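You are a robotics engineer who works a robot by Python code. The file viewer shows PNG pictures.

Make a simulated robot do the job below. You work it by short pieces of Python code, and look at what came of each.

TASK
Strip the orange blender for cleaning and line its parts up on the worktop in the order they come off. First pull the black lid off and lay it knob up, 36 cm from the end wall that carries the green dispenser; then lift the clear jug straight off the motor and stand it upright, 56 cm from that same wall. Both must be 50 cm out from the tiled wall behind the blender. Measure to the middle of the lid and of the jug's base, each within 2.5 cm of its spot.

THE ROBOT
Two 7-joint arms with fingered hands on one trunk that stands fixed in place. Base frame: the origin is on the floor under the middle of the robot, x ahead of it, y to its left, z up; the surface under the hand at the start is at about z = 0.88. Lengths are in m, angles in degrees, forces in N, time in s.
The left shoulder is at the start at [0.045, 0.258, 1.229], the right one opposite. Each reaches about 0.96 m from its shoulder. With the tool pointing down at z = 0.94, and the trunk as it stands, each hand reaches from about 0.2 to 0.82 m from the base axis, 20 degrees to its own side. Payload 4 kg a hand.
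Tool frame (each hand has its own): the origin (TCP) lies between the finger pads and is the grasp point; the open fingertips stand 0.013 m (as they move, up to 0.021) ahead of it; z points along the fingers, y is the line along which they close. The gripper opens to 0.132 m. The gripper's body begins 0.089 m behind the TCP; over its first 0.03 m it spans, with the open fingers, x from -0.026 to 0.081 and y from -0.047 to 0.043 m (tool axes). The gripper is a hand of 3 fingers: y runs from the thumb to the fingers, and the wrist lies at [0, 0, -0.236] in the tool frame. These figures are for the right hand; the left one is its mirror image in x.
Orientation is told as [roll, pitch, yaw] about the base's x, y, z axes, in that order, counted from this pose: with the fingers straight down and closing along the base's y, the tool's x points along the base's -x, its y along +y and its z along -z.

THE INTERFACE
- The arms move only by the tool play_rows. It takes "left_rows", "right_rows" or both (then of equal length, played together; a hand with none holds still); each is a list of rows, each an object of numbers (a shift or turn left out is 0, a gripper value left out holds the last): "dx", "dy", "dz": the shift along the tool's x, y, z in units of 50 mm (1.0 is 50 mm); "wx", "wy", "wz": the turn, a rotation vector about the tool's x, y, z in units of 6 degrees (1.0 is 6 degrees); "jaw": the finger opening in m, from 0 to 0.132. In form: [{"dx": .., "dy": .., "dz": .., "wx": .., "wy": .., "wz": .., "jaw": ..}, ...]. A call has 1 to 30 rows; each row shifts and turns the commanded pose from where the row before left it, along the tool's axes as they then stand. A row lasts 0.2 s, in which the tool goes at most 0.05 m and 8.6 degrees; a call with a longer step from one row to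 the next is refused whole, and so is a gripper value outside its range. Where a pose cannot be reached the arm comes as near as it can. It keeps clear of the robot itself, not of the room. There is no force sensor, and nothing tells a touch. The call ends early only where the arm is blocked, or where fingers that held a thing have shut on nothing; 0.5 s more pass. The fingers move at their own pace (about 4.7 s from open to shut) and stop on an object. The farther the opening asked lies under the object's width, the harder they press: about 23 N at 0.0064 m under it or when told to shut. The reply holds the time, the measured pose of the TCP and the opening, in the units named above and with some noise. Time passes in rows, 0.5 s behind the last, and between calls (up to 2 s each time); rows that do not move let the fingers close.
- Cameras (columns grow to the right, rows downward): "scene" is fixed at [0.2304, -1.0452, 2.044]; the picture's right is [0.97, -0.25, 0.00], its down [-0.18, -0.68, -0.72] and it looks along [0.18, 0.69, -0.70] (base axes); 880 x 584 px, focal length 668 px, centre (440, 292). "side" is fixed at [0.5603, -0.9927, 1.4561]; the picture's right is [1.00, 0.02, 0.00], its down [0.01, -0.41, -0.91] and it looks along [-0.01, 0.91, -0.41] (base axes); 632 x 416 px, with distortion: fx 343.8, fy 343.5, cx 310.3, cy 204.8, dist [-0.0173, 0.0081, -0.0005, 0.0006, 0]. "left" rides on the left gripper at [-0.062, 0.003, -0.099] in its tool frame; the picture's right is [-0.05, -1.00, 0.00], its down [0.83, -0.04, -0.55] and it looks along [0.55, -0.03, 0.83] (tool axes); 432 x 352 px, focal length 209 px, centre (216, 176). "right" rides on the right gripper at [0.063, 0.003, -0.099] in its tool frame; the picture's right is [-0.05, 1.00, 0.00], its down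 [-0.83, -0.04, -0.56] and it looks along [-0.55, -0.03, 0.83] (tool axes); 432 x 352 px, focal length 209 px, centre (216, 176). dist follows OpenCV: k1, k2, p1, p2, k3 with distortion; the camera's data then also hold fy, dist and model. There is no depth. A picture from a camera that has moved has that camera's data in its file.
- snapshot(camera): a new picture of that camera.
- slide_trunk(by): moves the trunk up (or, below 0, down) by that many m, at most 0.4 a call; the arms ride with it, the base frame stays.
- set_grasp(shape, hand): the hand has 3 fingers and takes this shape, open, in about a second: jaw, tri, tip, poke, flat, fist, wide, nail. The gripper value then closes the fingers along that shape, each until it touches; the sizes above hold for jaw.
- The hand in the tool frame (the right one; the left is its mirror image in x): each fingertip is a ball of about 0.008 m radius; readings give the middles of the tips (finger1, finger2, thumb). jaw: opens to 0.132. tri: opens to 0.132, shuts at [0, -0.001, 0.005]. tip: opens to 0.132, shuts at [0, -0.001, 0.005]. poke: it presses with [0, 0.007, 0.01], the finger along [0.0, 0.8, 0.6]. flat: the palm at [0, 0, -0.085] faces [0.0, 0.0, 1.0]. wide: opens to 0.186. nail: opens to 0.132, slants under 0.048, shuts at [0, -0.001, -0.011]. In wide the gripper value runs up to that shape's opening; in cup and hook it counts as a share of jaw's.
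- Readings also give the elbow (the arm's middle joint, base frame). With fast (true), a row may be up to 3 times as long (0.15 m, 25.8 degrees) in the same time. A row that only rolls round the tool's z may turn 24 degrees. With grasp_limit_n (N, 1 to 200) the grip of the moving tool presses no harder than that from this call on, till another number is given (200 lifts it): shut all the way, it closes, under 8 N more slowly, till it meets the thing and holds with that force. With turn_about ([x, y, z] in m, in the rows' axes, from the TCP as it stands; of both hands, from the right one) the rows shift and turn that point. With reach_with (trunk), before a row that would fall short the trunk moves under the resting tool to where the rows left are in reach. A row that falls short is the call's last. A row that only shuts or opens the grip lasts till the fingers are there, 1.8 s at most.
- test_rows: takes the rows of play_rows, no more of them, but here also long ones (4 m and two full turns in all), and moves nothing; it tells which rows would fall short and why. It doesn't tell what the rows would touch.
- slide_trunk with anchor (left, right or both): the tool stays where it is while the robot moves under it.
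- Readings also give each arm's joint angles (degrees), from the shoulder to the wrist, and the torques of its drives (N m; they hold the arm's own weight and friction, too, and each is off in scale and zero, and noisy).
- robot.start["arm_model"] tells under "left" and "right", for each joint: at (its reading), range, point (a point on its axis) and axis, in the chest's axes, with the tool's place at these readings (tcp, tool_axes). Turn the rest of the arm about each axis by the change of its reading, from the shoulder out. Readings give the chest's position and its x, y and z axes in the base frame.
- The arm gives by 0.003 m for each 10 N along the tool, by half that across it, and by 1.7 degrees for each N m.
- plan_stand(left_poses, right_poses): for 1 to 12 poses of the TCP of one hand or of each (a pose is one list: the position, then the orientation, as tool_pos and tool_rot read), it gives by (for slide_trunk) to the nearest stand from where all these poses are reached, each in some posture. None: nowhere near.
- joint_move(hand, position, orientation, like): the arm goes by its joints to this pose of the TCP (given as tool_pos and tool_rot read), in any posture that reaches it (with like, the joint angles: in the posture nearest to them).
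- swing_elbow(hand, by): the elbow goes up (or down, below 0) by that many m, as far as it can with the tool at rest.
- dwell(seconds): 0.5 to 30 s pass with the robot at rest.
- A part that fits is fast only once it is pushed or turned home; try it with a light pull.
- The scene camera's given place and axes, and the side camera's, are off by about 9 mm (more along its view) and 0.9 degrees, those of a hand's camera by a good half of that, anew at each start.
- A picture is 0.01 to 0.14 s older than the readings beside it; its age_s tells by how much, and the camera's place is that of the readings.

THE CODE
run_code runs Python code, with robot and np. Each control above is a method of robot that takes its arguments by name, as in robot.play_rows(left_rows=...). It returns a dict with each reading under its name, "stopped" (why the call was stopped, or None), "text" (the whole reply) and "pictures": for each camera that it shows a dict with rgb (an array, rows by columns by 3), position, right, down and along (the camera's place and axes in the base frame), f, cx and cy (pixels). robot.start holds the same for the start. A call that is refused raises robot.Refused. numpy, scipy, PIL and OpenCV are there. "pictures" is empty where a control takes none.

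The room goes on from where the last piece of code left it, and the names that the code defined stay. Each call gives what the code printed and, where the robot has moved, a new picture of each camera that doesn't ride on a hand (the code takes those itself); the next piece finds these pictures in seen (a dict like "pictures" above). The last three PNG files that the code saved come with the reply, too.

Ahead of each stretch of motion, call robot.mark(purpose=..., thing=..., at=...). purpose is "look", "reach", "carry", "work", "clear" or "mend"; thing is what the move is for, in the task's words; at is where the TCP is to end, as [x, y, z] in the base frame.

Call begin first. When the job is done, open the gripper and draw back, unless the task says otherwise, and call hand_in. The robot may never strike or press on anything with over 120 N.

Request:
begin()

```text
The code runs in /workdir/runs/start0.
time_s: 0.0
left_tool_pos: [0.3834, 0.4904, 1.4492]
left_tool_rot: [0.0, 0.1, 0.0]
left_opening: 0.1317
left_shape: jaw
left_fingertips: [[-0.0122, 0.0746, 0.0049], [0.0122, 0.0739, 0.0054], [0.0001, -0.0747, 0.0042]]
left_joint angles: [11.4, 144.6, 1.6, 66.1, -39.5, 115.2, -103.7]
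left_joint torques: [10.46, 15.39, 6.94, -5.46, 1.07, -0.02, 0.0]
left_elbow: [0.0544, 0.4547, 1.5081]
right_tool_pos: [0.4895, -0.0033, 1.4116]
right_tool_rot: [0.0, 0.0, 0.0]
right_opening: 0.1319
right_shape: jaw
right_fingertips: [[0.0119, 0.0741, 0.005], [-0.0117, 0.074, 0.0045], [0.0001, -0.0747, 0.0047]]
right_joint angles: [141.7, 8.7, -86.3, 66.2, 130.2, -115.1, -21.6]
right_joint torques: [18.33, 1.75, 5.85, -4.3, -0.76, -0.05, 0.0]
right_elbow: [0.2826, -0.2778, 1.4742]
trunk travel left (down, up): [-0.259, 0.202]
chest position: [0.0093, 0.002, 1.2319]
chest axes: [[0.9941, -0.0006, -0.1089], [0.0004, 1.0, -0.0017], [0.1089, 0.0016, 0.9941]]
at 0 s; pictures: scene, side
```

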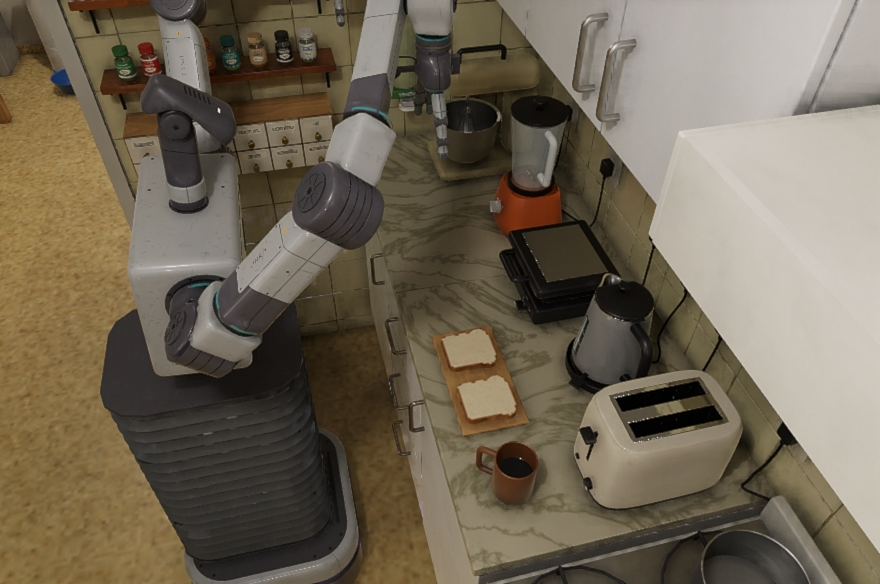

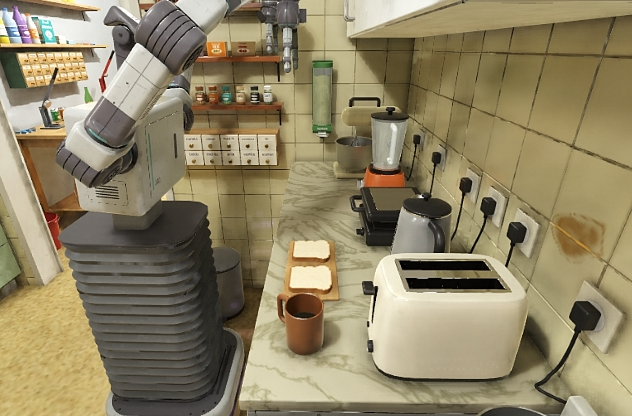

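```python
from PIL import Image
import json
print(robot.start.keys())
print(robot.start["arm_model"])
P={}
for c in ["scene","side","left","right"]:
    r=robot.snapshot(camera=c)
    p=r["pictures"][c]; P[c]=p
    print(c,{k:v for k,v in p.items() if k!='rgb'})
def save(p,name,box=None,s=2):
    im=Image.fromarray(p['rgb'] if isinstance(p,dict) else p)
    if box: im=im.crop(box)
    im=im.resize((int(im.width*s),int(im.height*s)),Image.LANCZOS); im.save(name)
save(P['left'],'l.png',s=2.5);save(P['right'],'r.png',s=2.5)
save(P['scene'],'s.png',(340,0,680,300),4)
```

```text
dict_keys(['stopped', 'text', 'time_s', 'left_tool_pos', 'left_tool_rot', 'left_opening', 'left_shape', 'left_fingertips', 'left_joint angles', 'left_joint torques', 'left_elbow', 'right_tool_pos', 'right_tool_rot', 'right_opening', 'right_shape', 'right_fingertips', 'right_joint angles', 'right_joint torques', 'right_elbow', 'trunk travel left (down, up)', 'chest position', 'chest axes', 'pictures', 'arm_model'])
{'left': {'at': [11.4, 144.59, 1.64, 66.12, -39.45, 115.24, -103.68], 'range': [[-66.0, 170.0], [-23.0, 147.0], [-147.0, 147.0], [2.0, 144.0], [-164.0, 164.0], [-115.0, 115.0], [-172.0, 172.0]], 'point': [[0.0364, 0.1825, 0.0009], [0.0364, 0.2561, 0.0011], [0.0197, 0.315, 0.0825], [0.0116, 0.4516, 0.2794], [0.0929, 0.4939, 0.3619], [0.3174, 0.4844, 0.4955], [0.3235, 0.4846, 0.4409]], 'axis': [[0.0002, -1.0, -0.0017], [0.9797, -0.0002, 0.2005], [0.1635, -0.578, -0.7995], [0.144, 0.8157, -0.5603], [-0.8262, -0.2125, -0.5217], [-0.2349, 0.9717, -0.0238], [-0.1108, -0.0025, 0.9938]], 'slides': [False, False, False, False, False, False, False], 'tcp': [0.3436, 0.485, 0.2606], 'tool_axes': [[-0.9938, 0.0004, -0.1108], [0.0001, 1.0, 0.0025], [0.1108, 0.0025, -0.9938]]}, 'right': {'at': [141.69, 8.68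, -86.27, 66.21, 130.18, -115.09, -21.57], 'range': [[-66.0, 170.0], [-23.0, 147.0], [-147.0, 147.0], [2.0, 144.0], [-164.0, 164.0], [-115.0, 115.0], [-172.0, 172.0]], 'point': [[0.0365, -0.1867, 0.0003], [0.0365, -0.2603, 0.0002], [0.0987, -0.2758, 0.0794], [0.2452, -0.2809, 0.2692], [0.2962, -0.1976, 0.3444], [0.4284, -0.0086, 0.4675], [0.4345, -0.0085, 0.4128]], 'axis': [[0.0002, -1.0, -0.0017], [0.7864, 0.0012, -0.6177], [0.6106, -0.1522, 0.7771], [-0.7908, -0.0655, 0.6086], [0.2844, 0.841, 0.4602], [0.9243, -0.368, 0.1013], [0.1099, 0.0025, -0.9939]], 'slides': [False, False, False, False, False, False, False], 'tcp': [0.4544, -0.008, 0.2326], 'tool_axes': [[-0.9939, 0.0004, -0.1099], [0.0001, 1.0, 0.0025], [0.1099, 0.0025, -0.9939]]}}
scene {'position': array([ 0.2304, -1.0452,  2.044 ]), 'right': array([ 0.9677, -0.2522,  0.    ]), 'down': array([-0.1761, -0.6755, -0.716 ]), 'along': array([ 0.1806,  0.6929, -0.6981]), 'f': 668.1, 'cx': 440.0, 'cy': 292.0, 'age_s': 0.123}
side {'position': array([ 0.5603, -0.9927,  1.4561]), 'right': array([0.9999, 0.0164, 0.    ]), 'down': array([ 0.0068, -0.414 , -0.9103]), 'along': array([-0.015 ,  0.9101, -0.414 ]), 'f': 343.8, 'cx': 310.3, 'cy': 204.8, 'fy': 343.5, 'dist': array([-0.0173,  0.0081, -0.0005,  0.0006,  0.    ]), 'model': 'radial', 'age_s': 0.079}
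left {'position': array([0.4454, 0.4949, 1.5476]), 'right': array([ 0.0504, -0.9987,  0.0023]), 'down': array([-0.8293, -0.0406,  0.5573]), 'along': array([-0.5565, -0.03  , -0.8303]), 'f': 209.4, 'cx': 216.0, 'cy': 176.0, 'age_s': 0.043}
right {'position': array([4.2820e-01, 1.0000e-03, 1.5104e+00]), 'right': array([ 0.0538,  0.9985, -0.0012]), 'down': array([ 0.8303, -0.044 ,  0.5557]), 'along': array([ 0.5548, -0.031 , -0.8314]), 'f': 209.4, 'cx': 216.0, 'cy': 176.0, 'age_s': 0.044}
at 0 s; pictures: l.png, r.png, s.png
```

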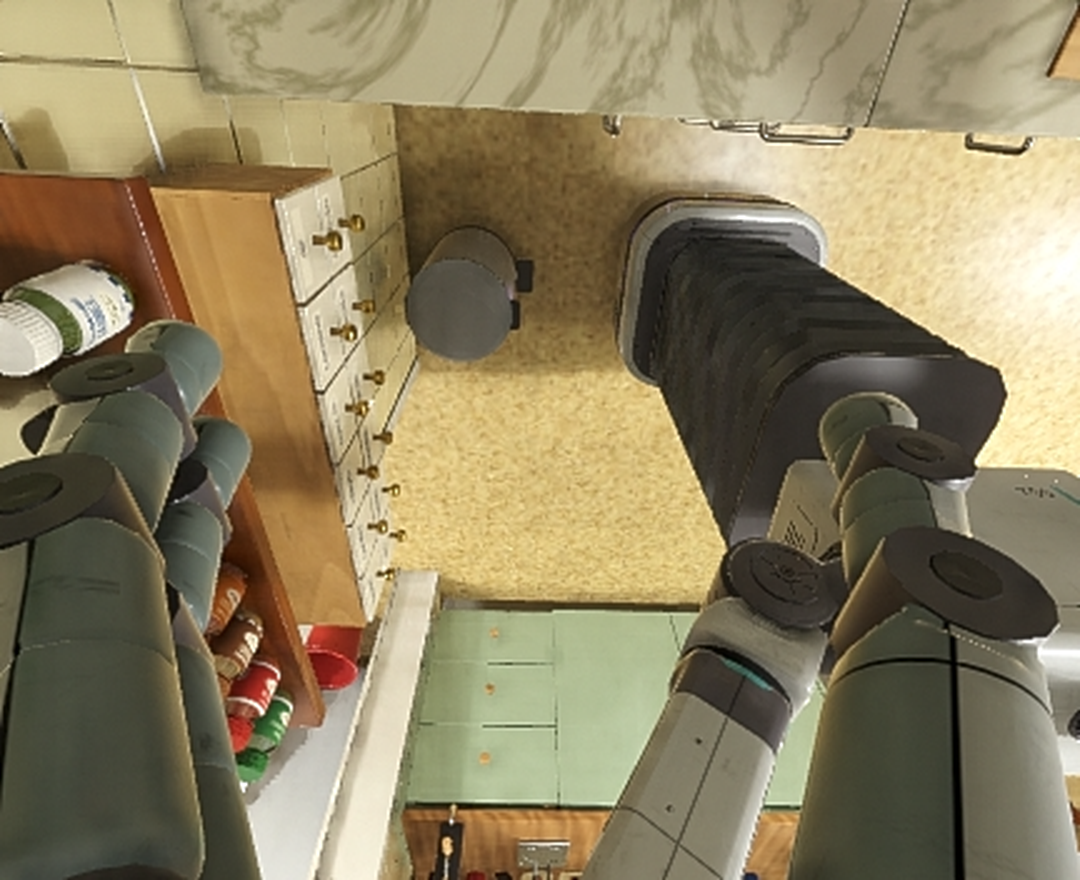

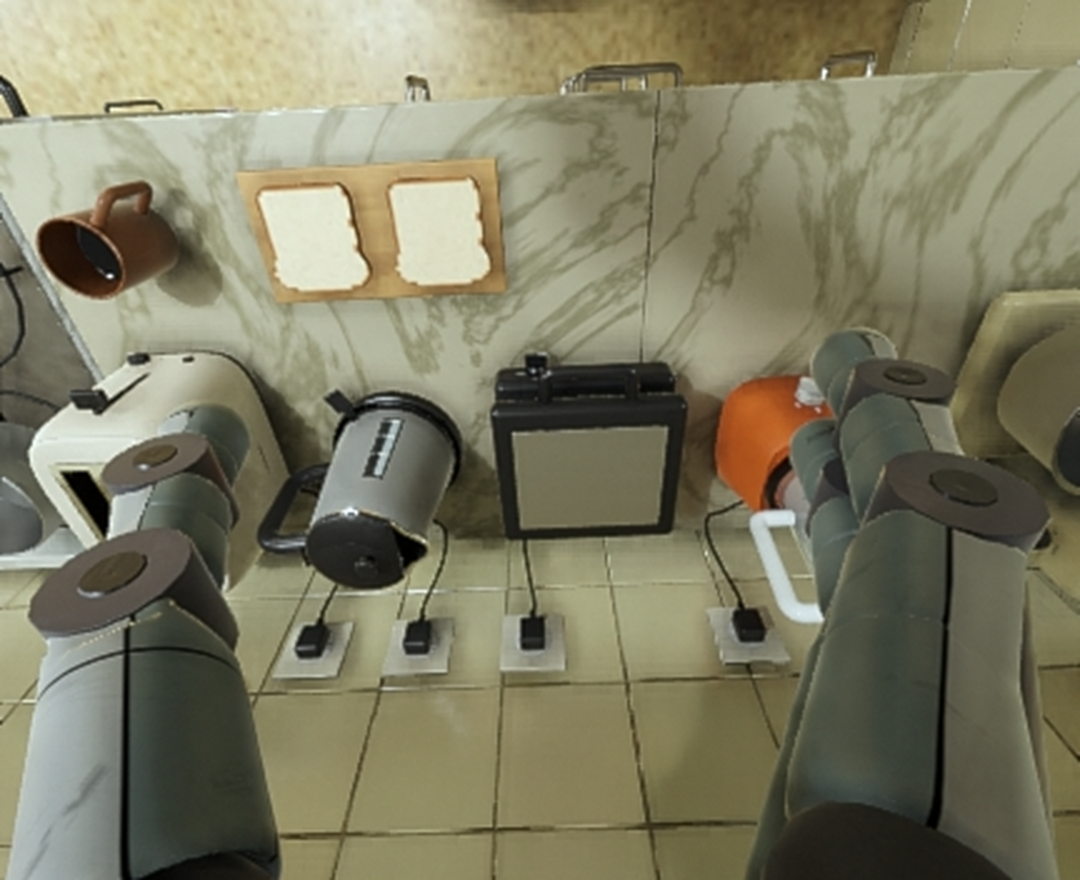

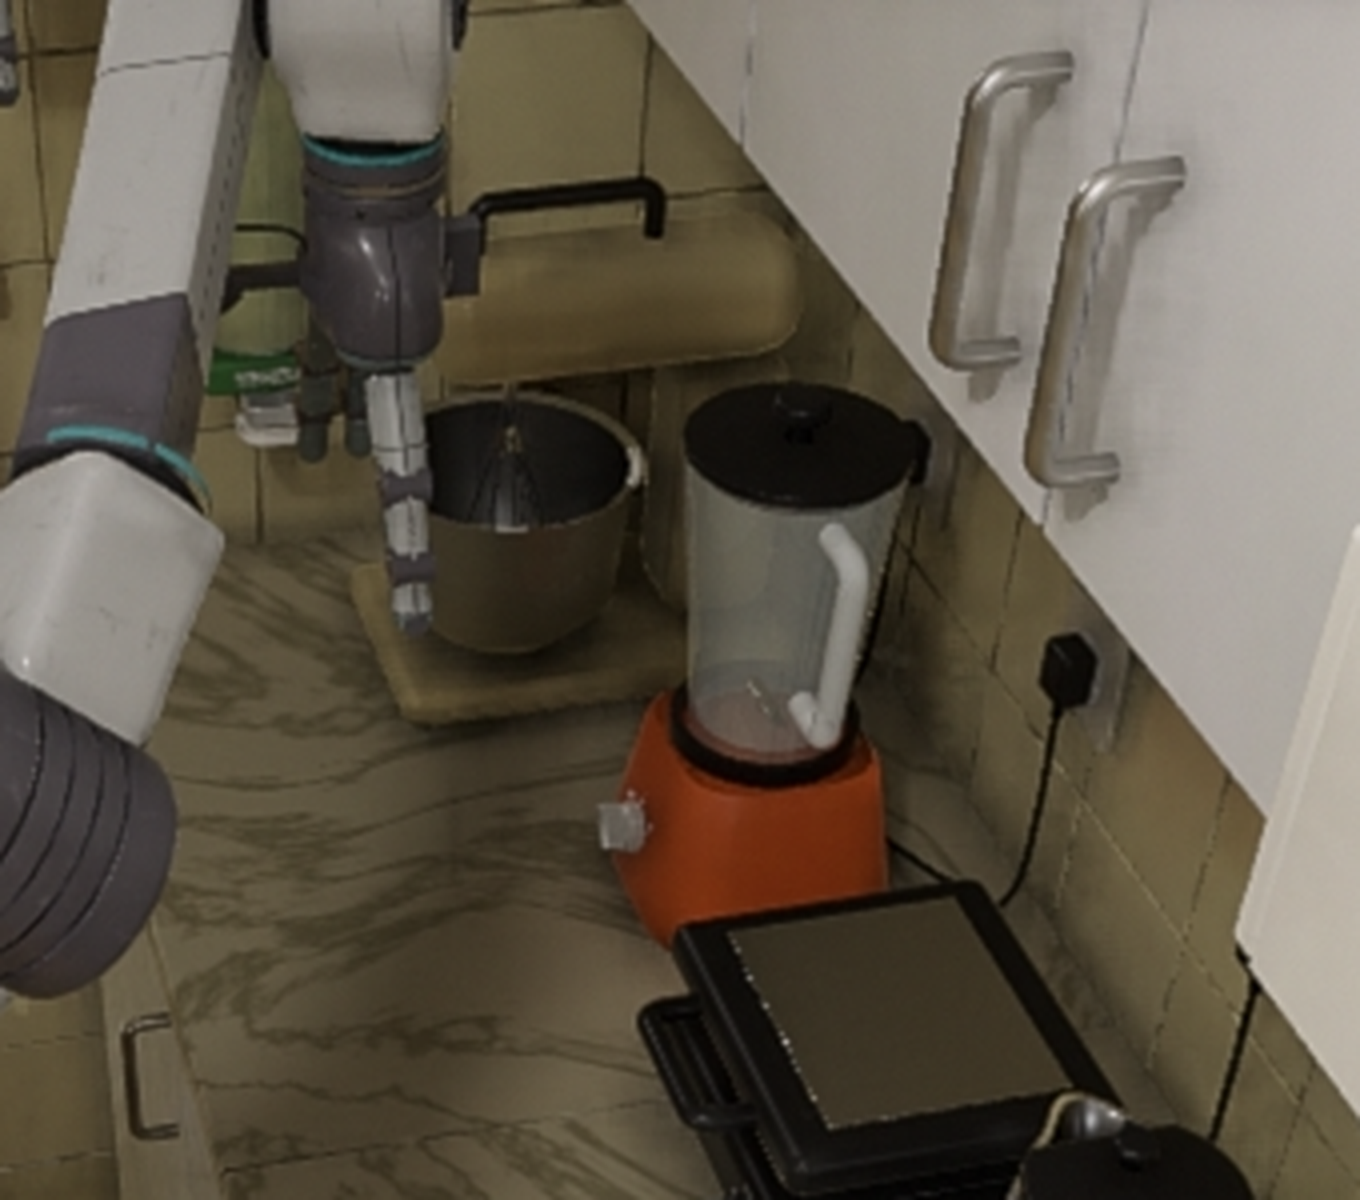

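```python
import cv2
def avg(c,n=8):
    acc=None
    for i in range(n):
        p=robot.snapshot(camera=c)["pictures"][c]
        acc=p['rgb'].astype(float) if acc is None else acc+p['rgb']
    p=dict(p); p['rgb']=np.clip(acc/n+.5,0,255).astype(np.uint8); return p
for c in P: P[c]=avg(c)
from PIL import ImageDraw
def zoom(p,name,box,s=4,g=1.0,pts=None,step=20):
    a=p['rgb'].astype(float)/255
    a=(a**g*255).astype(np.uint8)
    im=Image.fromarray(a).crop(box); im=im.resize((int(im.width*s),int(im.height*s)),Image.BICUBIC)
    d=ImageDraw.Draw(im)
    for u in range((box[0]//step+1)*step,box[2],step):
        x=(u+.5-box[0])*s; d.line([x,0,x,8],fill=(0,255,255)); d.text((x+2,8),str(u),fill=(0,255,255))
    for v in range((box[1]//step+1)*step,box[3],step):
        y=(v+.5-box[1])*s; d.line([0,y,8,y],fill=(0,255,255)); d.text((10,y-5),str(v),fill=(0,255,255))
    if pts is not None:
        for q in pts:
            x=(q[0]+.5-box[0])*s;y=(q[1]+.5-box[1])*s
            d.ellipse([x-1.5,y-1.5,x+1.5,y+1.5],fill=(255,0,255))
    im.save(name)
zoom(P['side'],'a.png',(270,20,470,240),5,0.8)
zoom(P['side'],'b.png',(0,0,632,416),2.2,0.9)
zoom(P['scene'],'c.png',(0,0,880,584),1.7,0.7)
```

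```text
at 0 s; pictures: a.png, b.png, c.png
```

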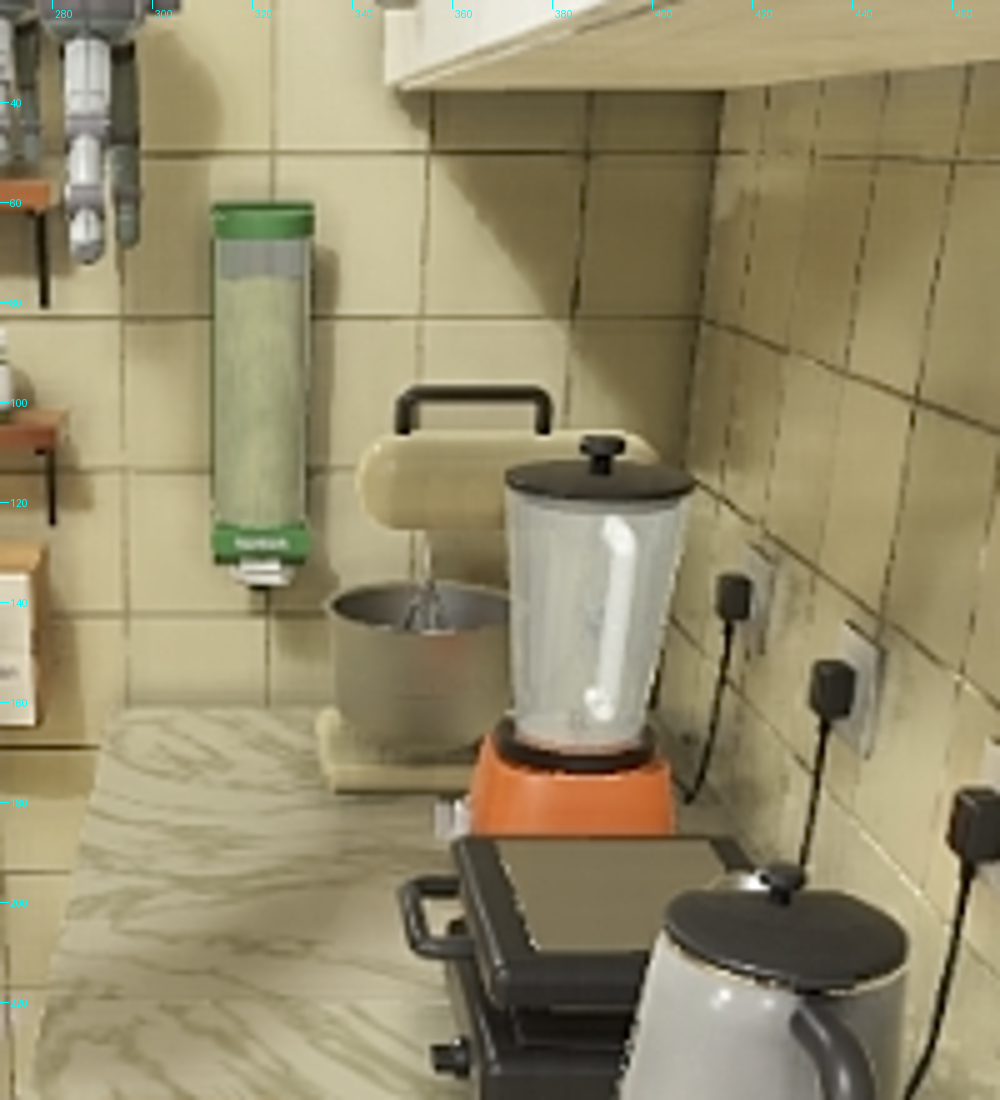

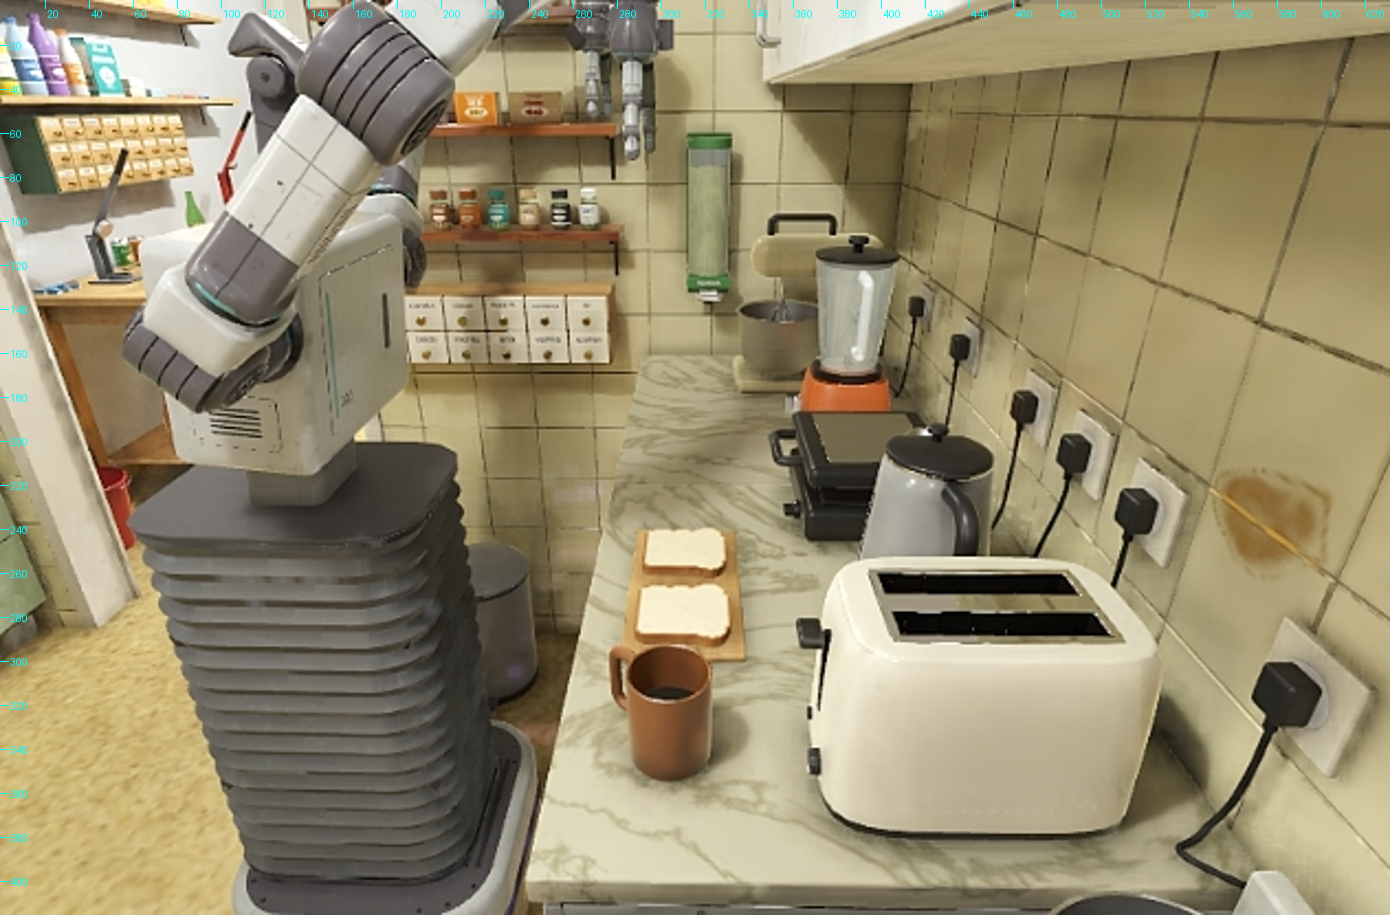

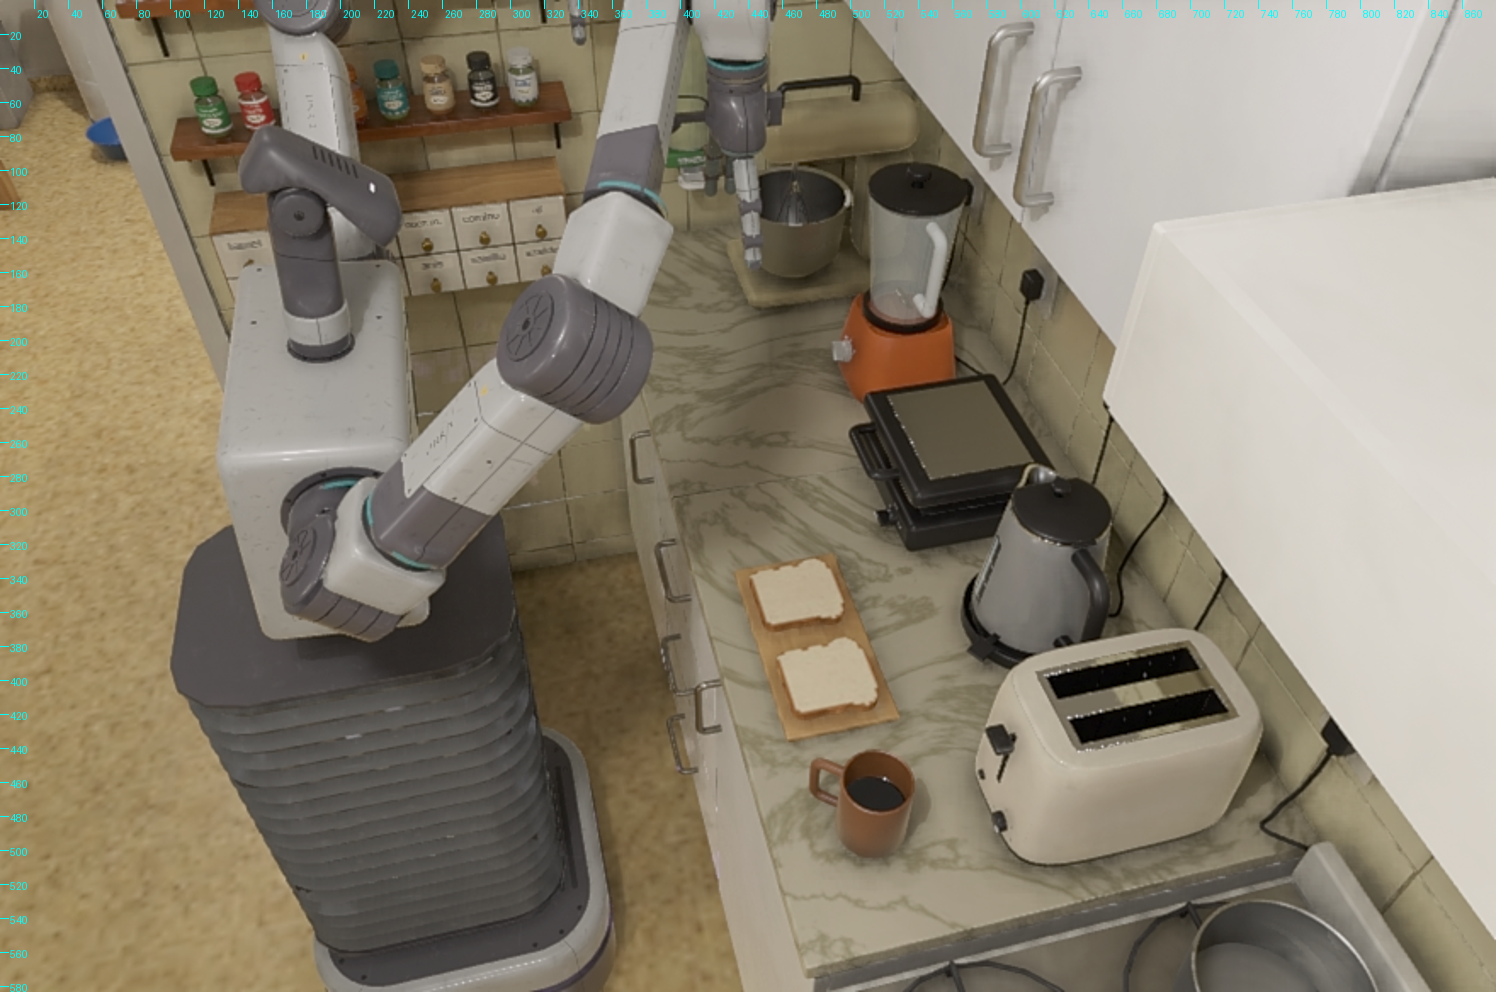

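```python
def camR(p):
    R=np.array([p['right'],p['down'],p['along']],float).T
    U,_,Vt=np.linalg.svd(R); return U@Vt
def ray(p,u,v):
    fy=p.get('fy',p['f'])
    if 'dist' in p:
        K=np.array([[p['f'],0,p['cx']],[0,fy,p['cy']],[0,0,1]])
        x,y=cv2.undistortPoints(np.array([[[u,v]]],float),K,np.array(p['dist']))[0,0]
    else: x=(u-p['cx'])/p['f'];y=(v-p['cy'])/fy
    d=camR(p)@np.array([x,y,1]); return np.array(p['position']),d/np.linalg.norm(d)
def proj(p,X):
    X=np.atleast_2d(X); c=(X-np.array(p['position']))@camR(p)
    x=c[:,0]/c[:,2];y=c[:,1]/c[:,2]
    if 'dist' in p:
        k1,k2,p1,p2,k3=p['dist'];r2=x*x+y*y;k=1+k1*r2+k2*r2*r2
        x,y=x*k+2*p1*x*y+p2*(r2+2*x*x),y*k+p1*(r2+2*y*y)+2*p2*x*y
    return np.stack([x*p['f']+p['cx'],y*p.get('fy',p['f'])+p['cy']],1)
def hit(p,u,v,ax=2,val=0.88):
    o,d=ray(p,u,v); return o+d*(val-o[ax])/d[ax]
def tri(*obs):
    A=np.zeros((3,3));b=np.zeros(3)
    for p,u,v in obs:
        o,d=ray(p,u,v);M=np.eye(3)-np.outer(d,d);A+=M;b+=M@o
    X=np.linalg.solve(A,b)
    return X,[ (proj(p,X)[0]-[u,v]).round(1) for p,u,v in obs]
np.set_printoptions(precision=4,suppress=True)
print('knob',tri((P['scene'],540.5,101),(P['side'],390,108)))
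print('corner',hit(P['side'],292,161.3),hit(P['left'],81,37))
print('backwall',hit(P['right'],240,215),hit(P['scene'],740,441),hit(P['side'],525,331))
zoom(P['scene'],'a.png',(370,270,570,470),6,0.7)
zoom(P['side'],'b.png',(230,190,400,330),7,0.9)
zoom(P['right'],'c.png',(80,10,300,230),6,0.9)
```

```text
knob (array([0.8311, 0.3067, 1.2577]), [array([ 0.2, -0.1]), array([-0.1,  0.1])])
corner [0.4271 0.8619 0.88  ] [0.424  0.8509 0.88  ]
backwall [1.0478 0.0662 0.88  ] [ 1.0118 -0.4631  0.88  ] [ 1.0327 -0.404   0.88  ]
at 0 s; pictures: a.png, b.png, c.png
```

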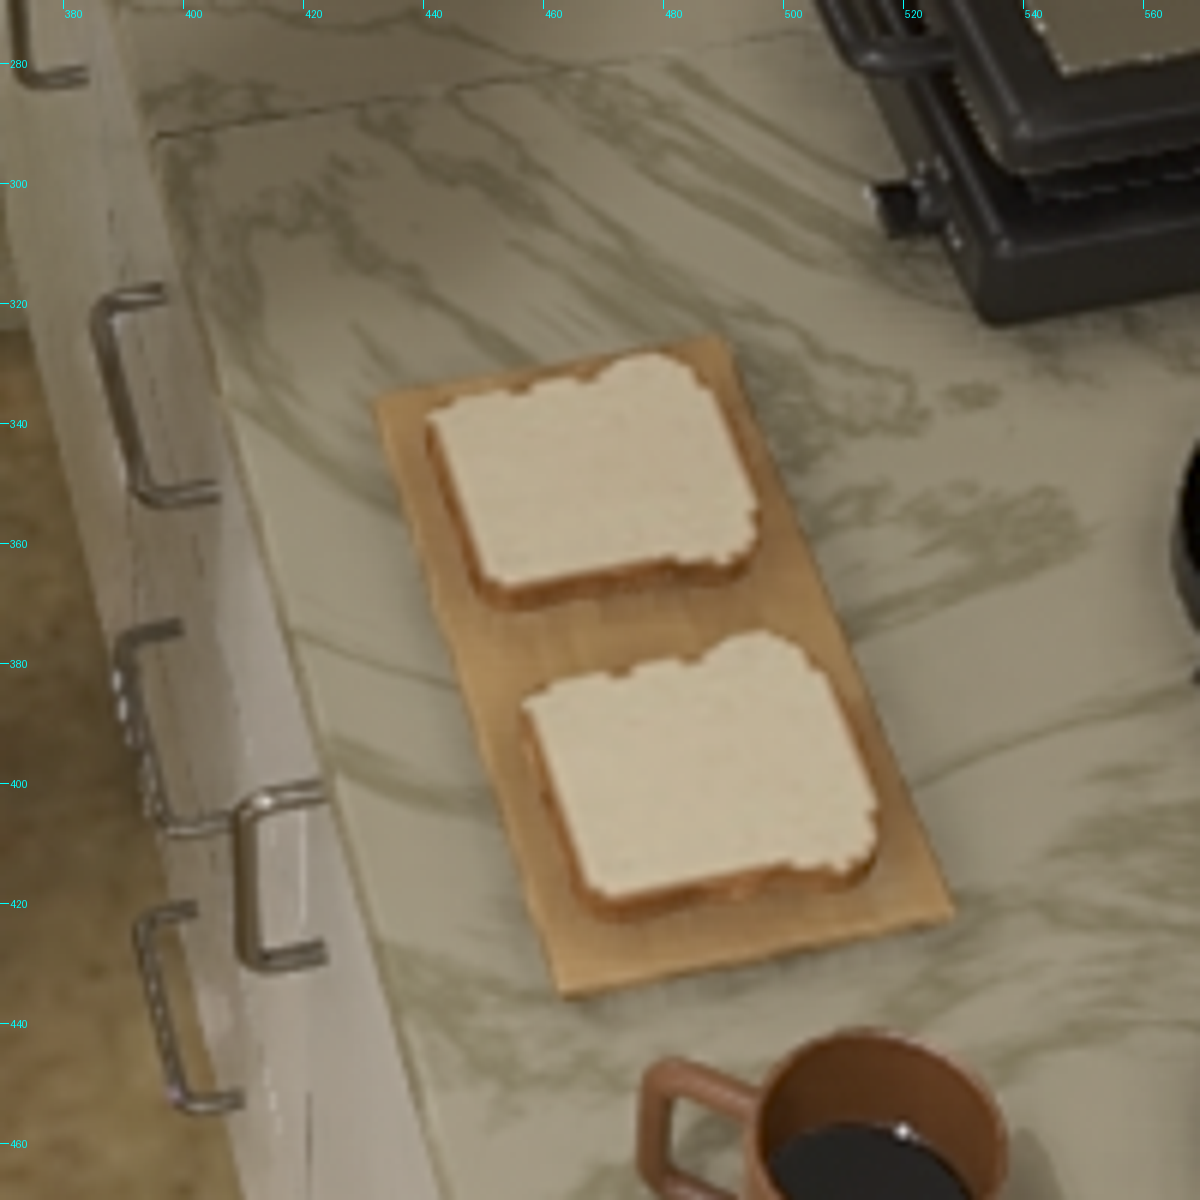

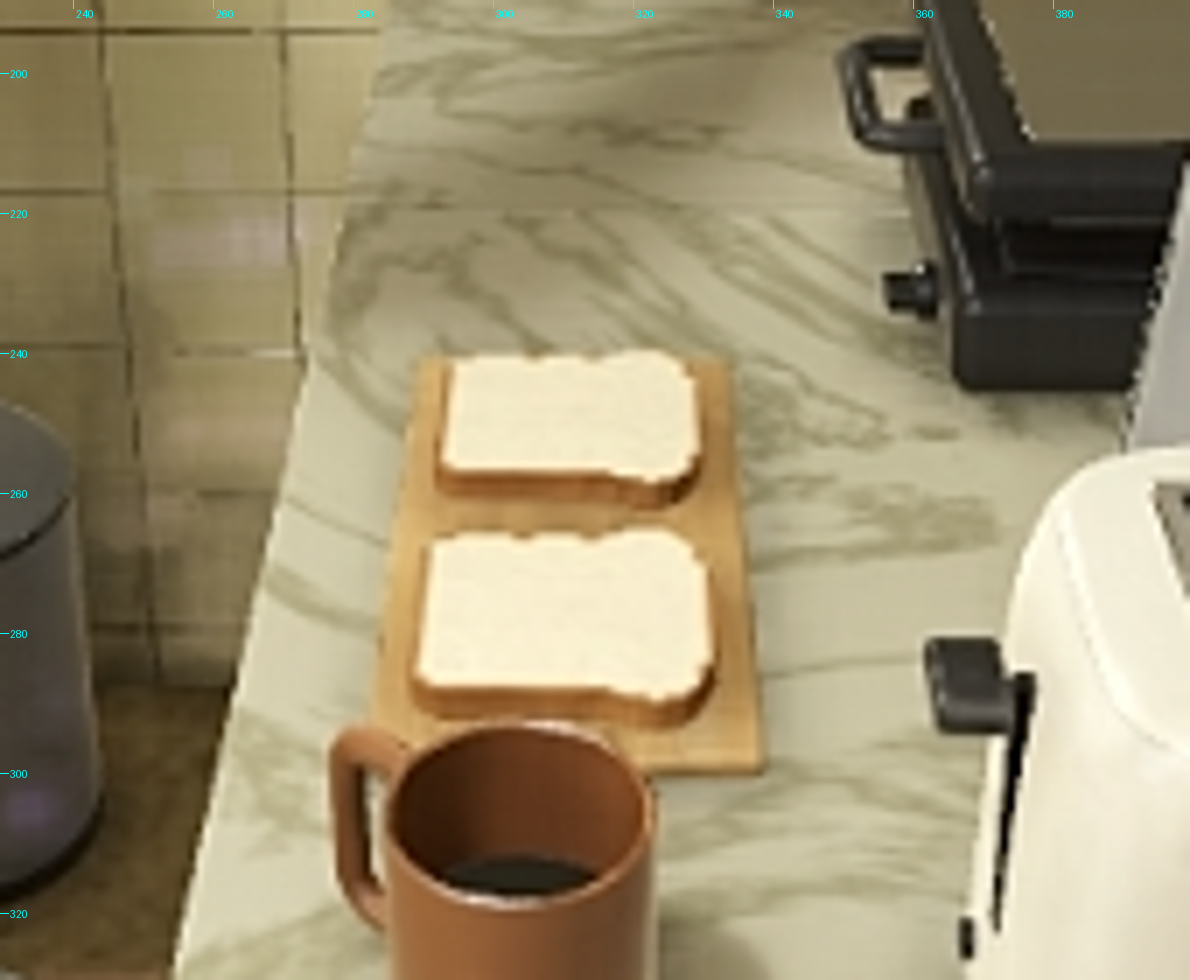

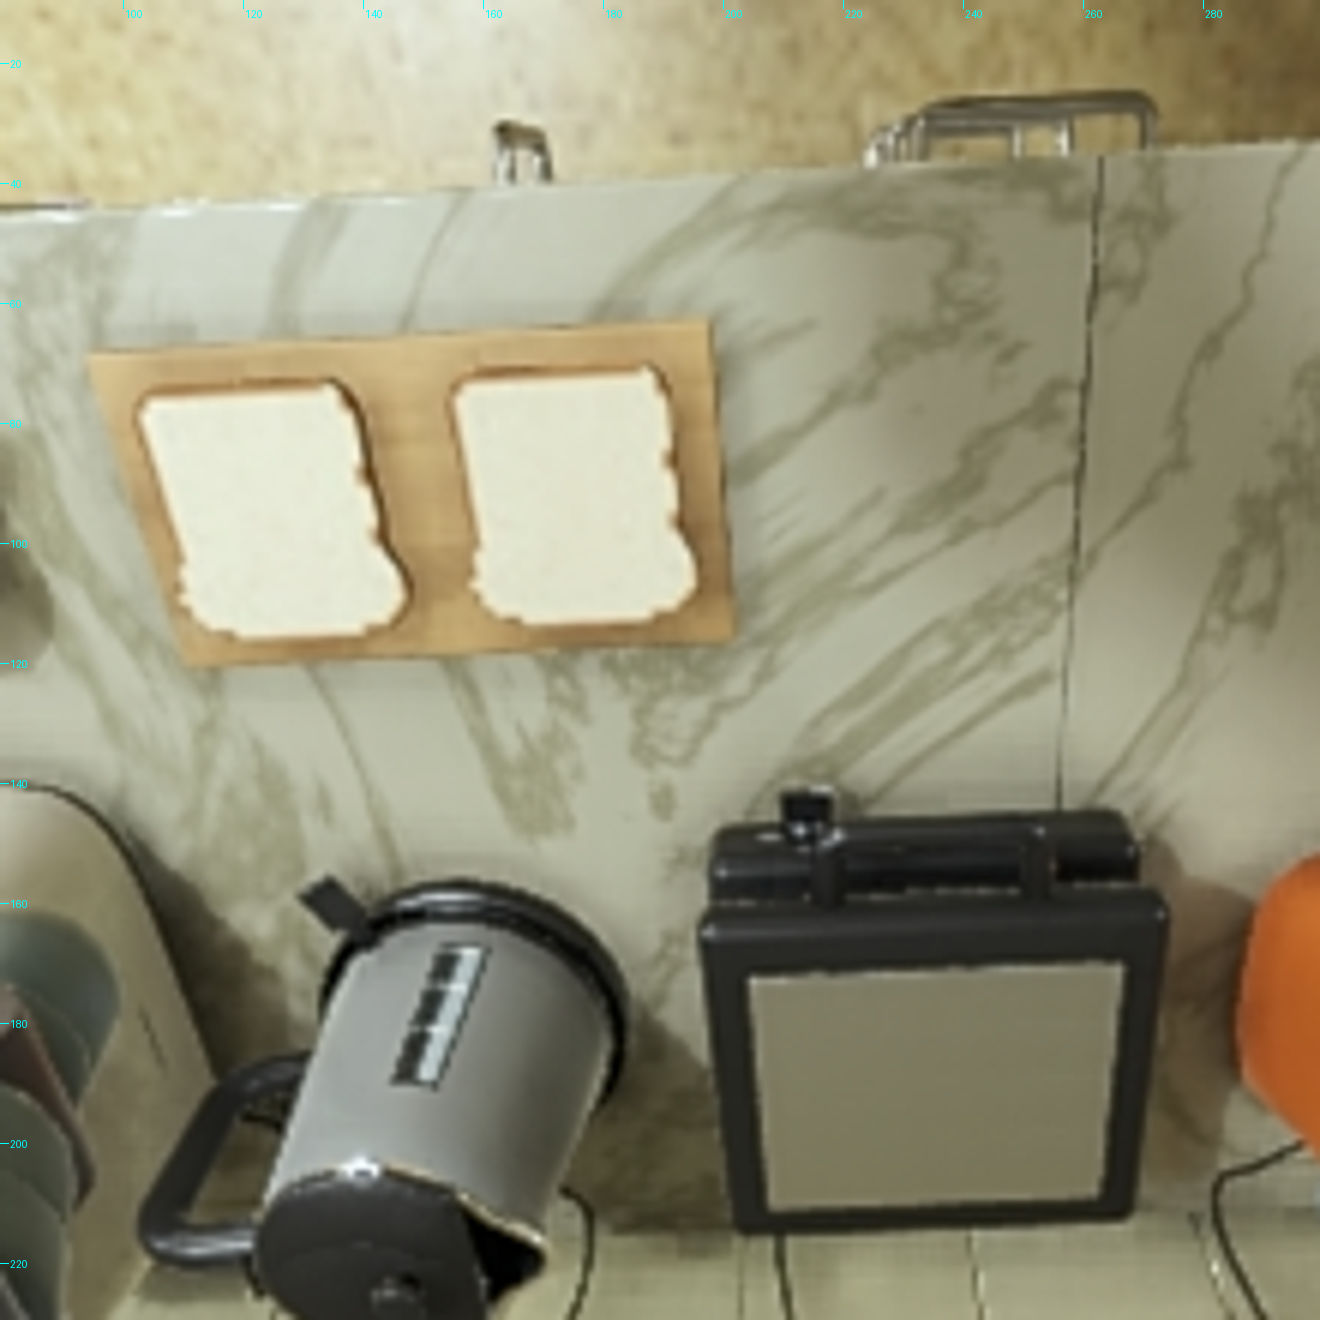

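```python
zoom(P['scene'],'a.png',(480,80,680,310),6,0.6)
zoom(P['left'],'b.png',(0,0,220,200),6,0.8)
zoom(P['left'],'c.png',(260,0,432,100),7,0.8)
```

```text
at 0 s; pictures: a.png, b.png, c.png
```

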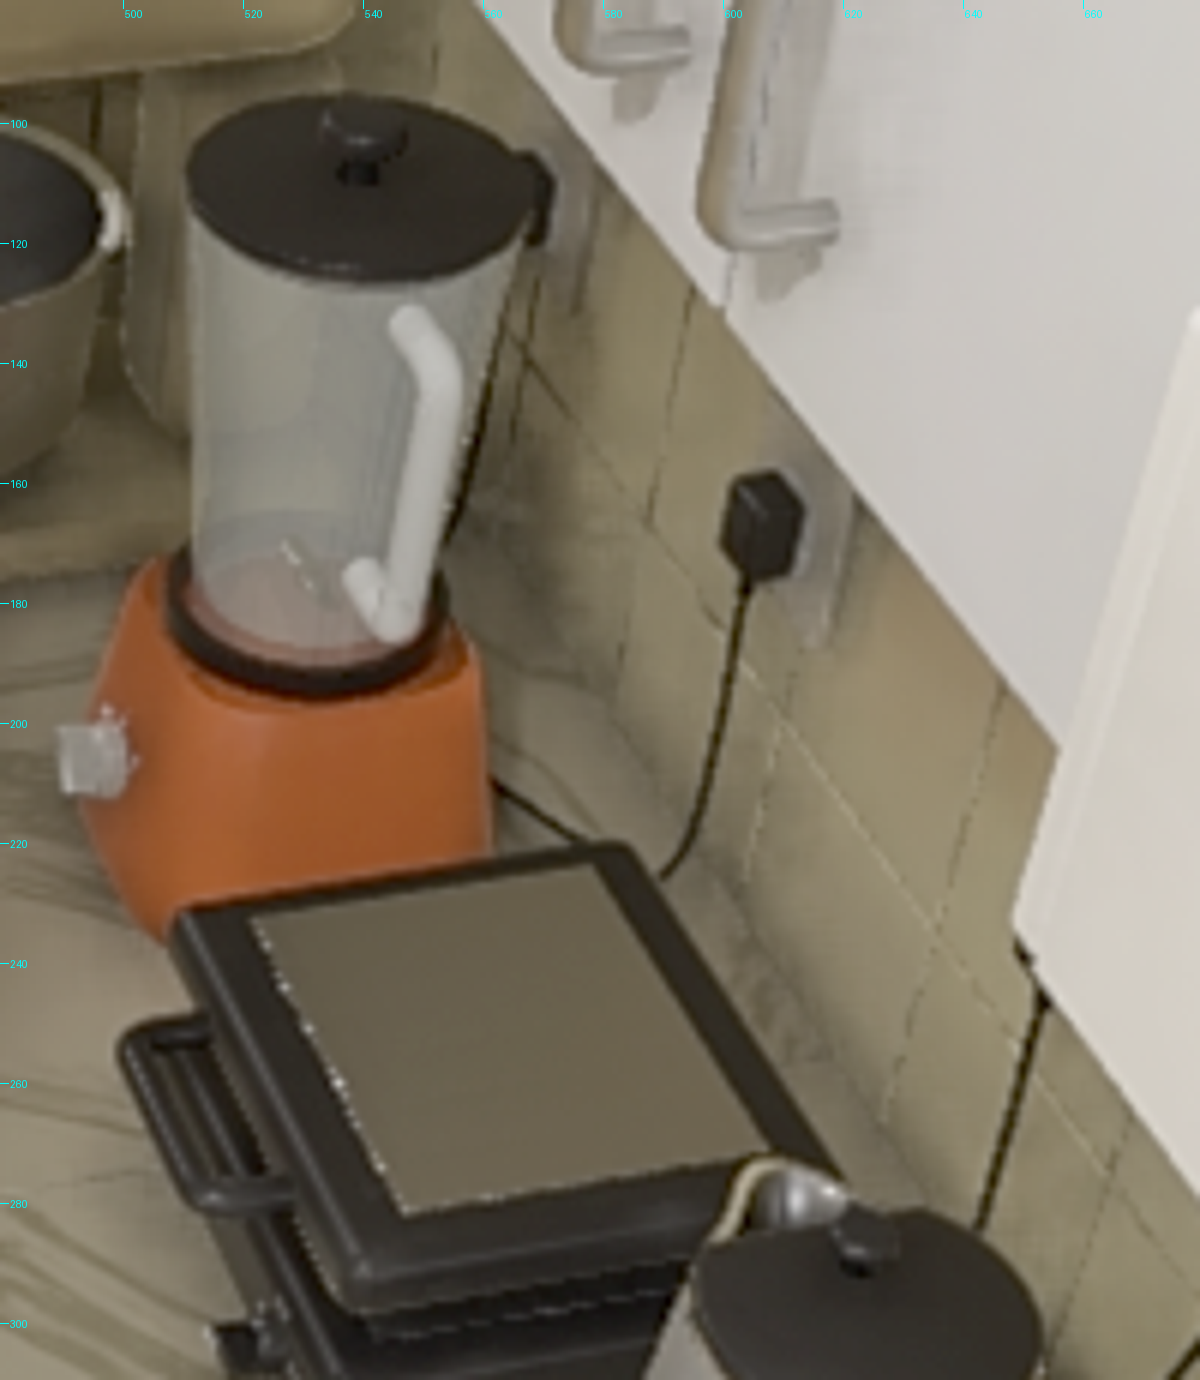

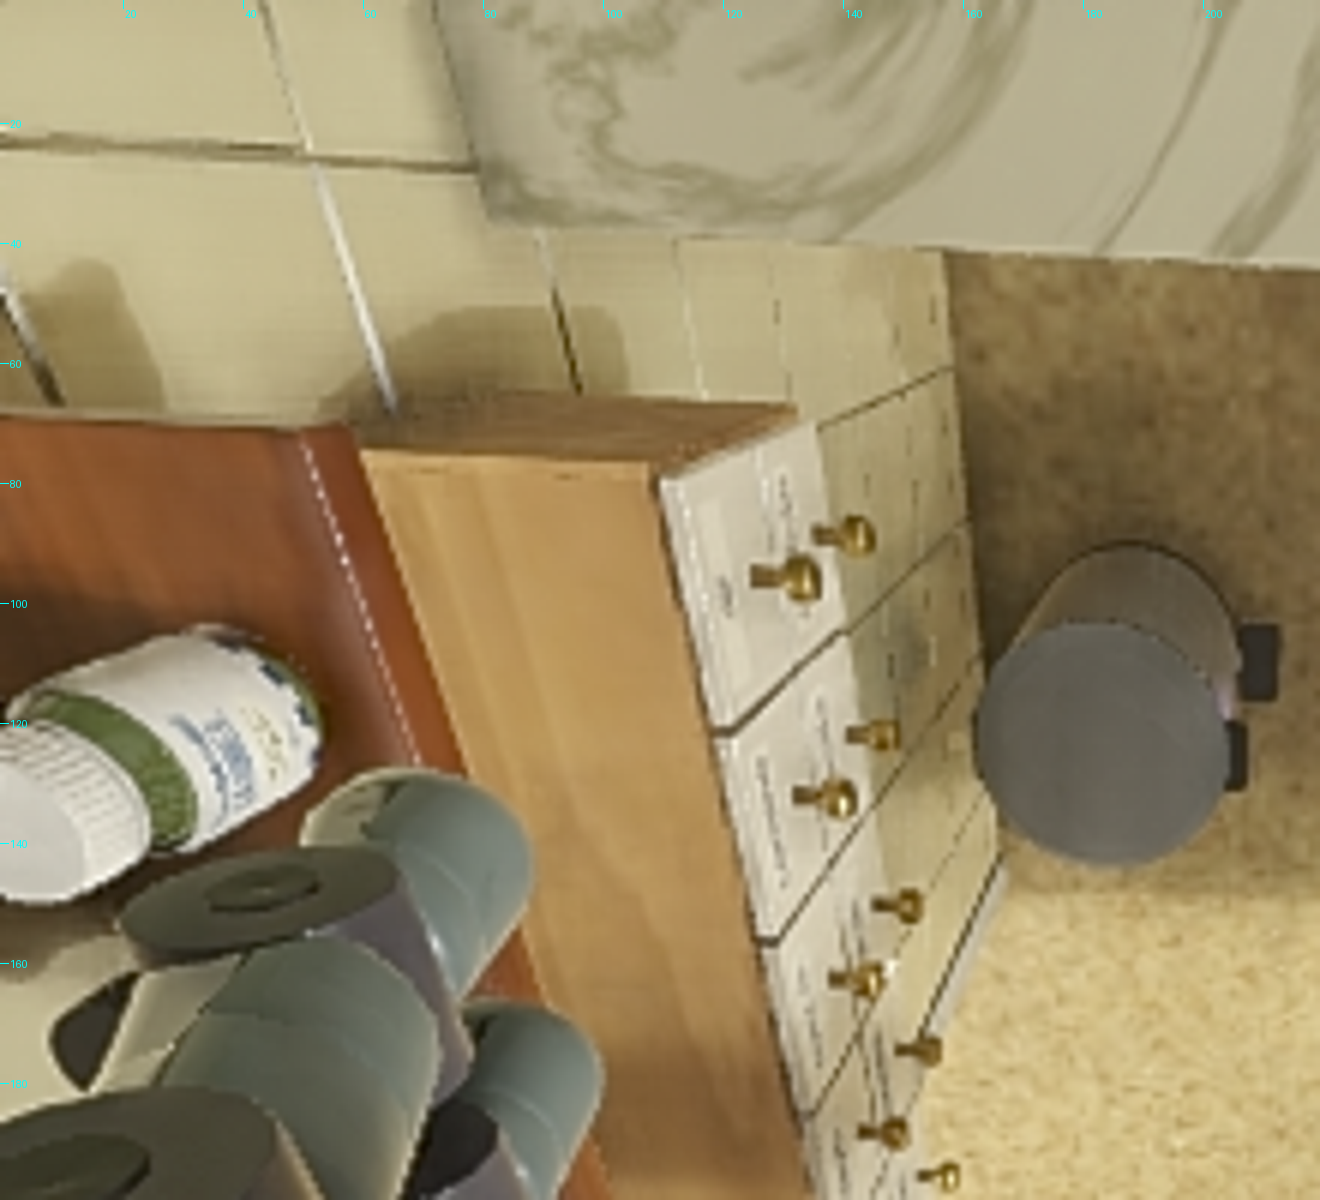

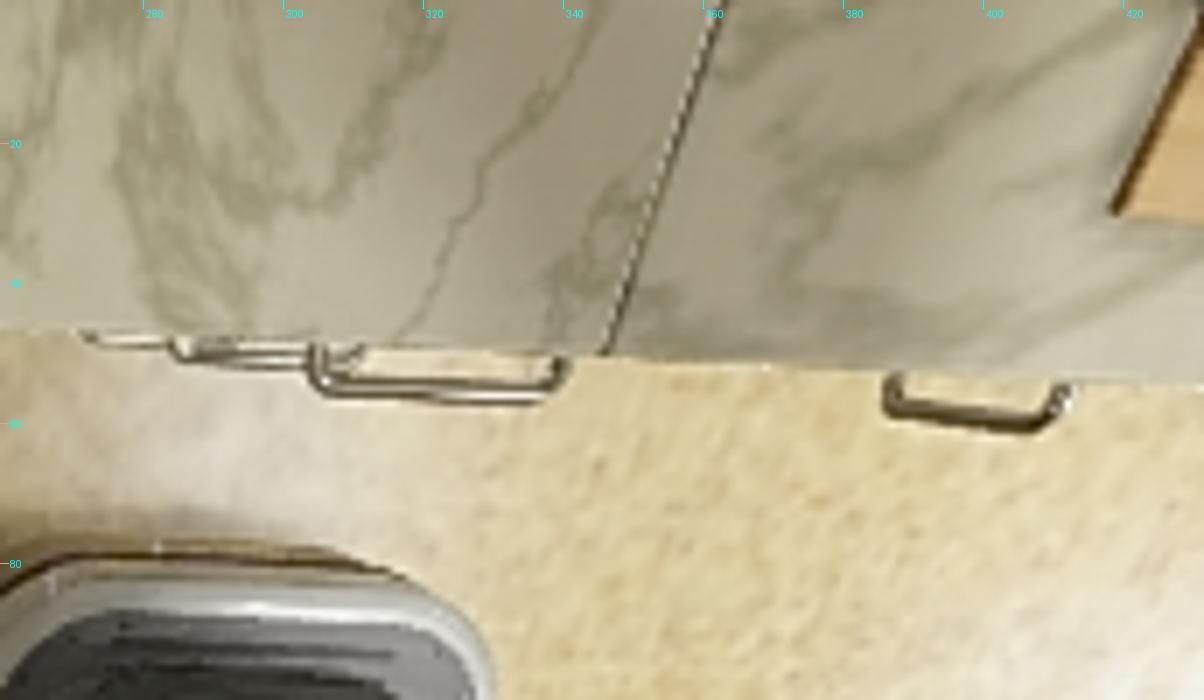

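```python
zoom(P['scene'],'a.png',(260,0,470,190),6,0.6)
zoom(P['side'],'b.png',(170,20,320,180),8,0.8)
zoom(P['right'],'c.png',(100,190,340,352),6,0.8)
```

```text
at 0 s; pictures: a.png, b.png, c.png
```

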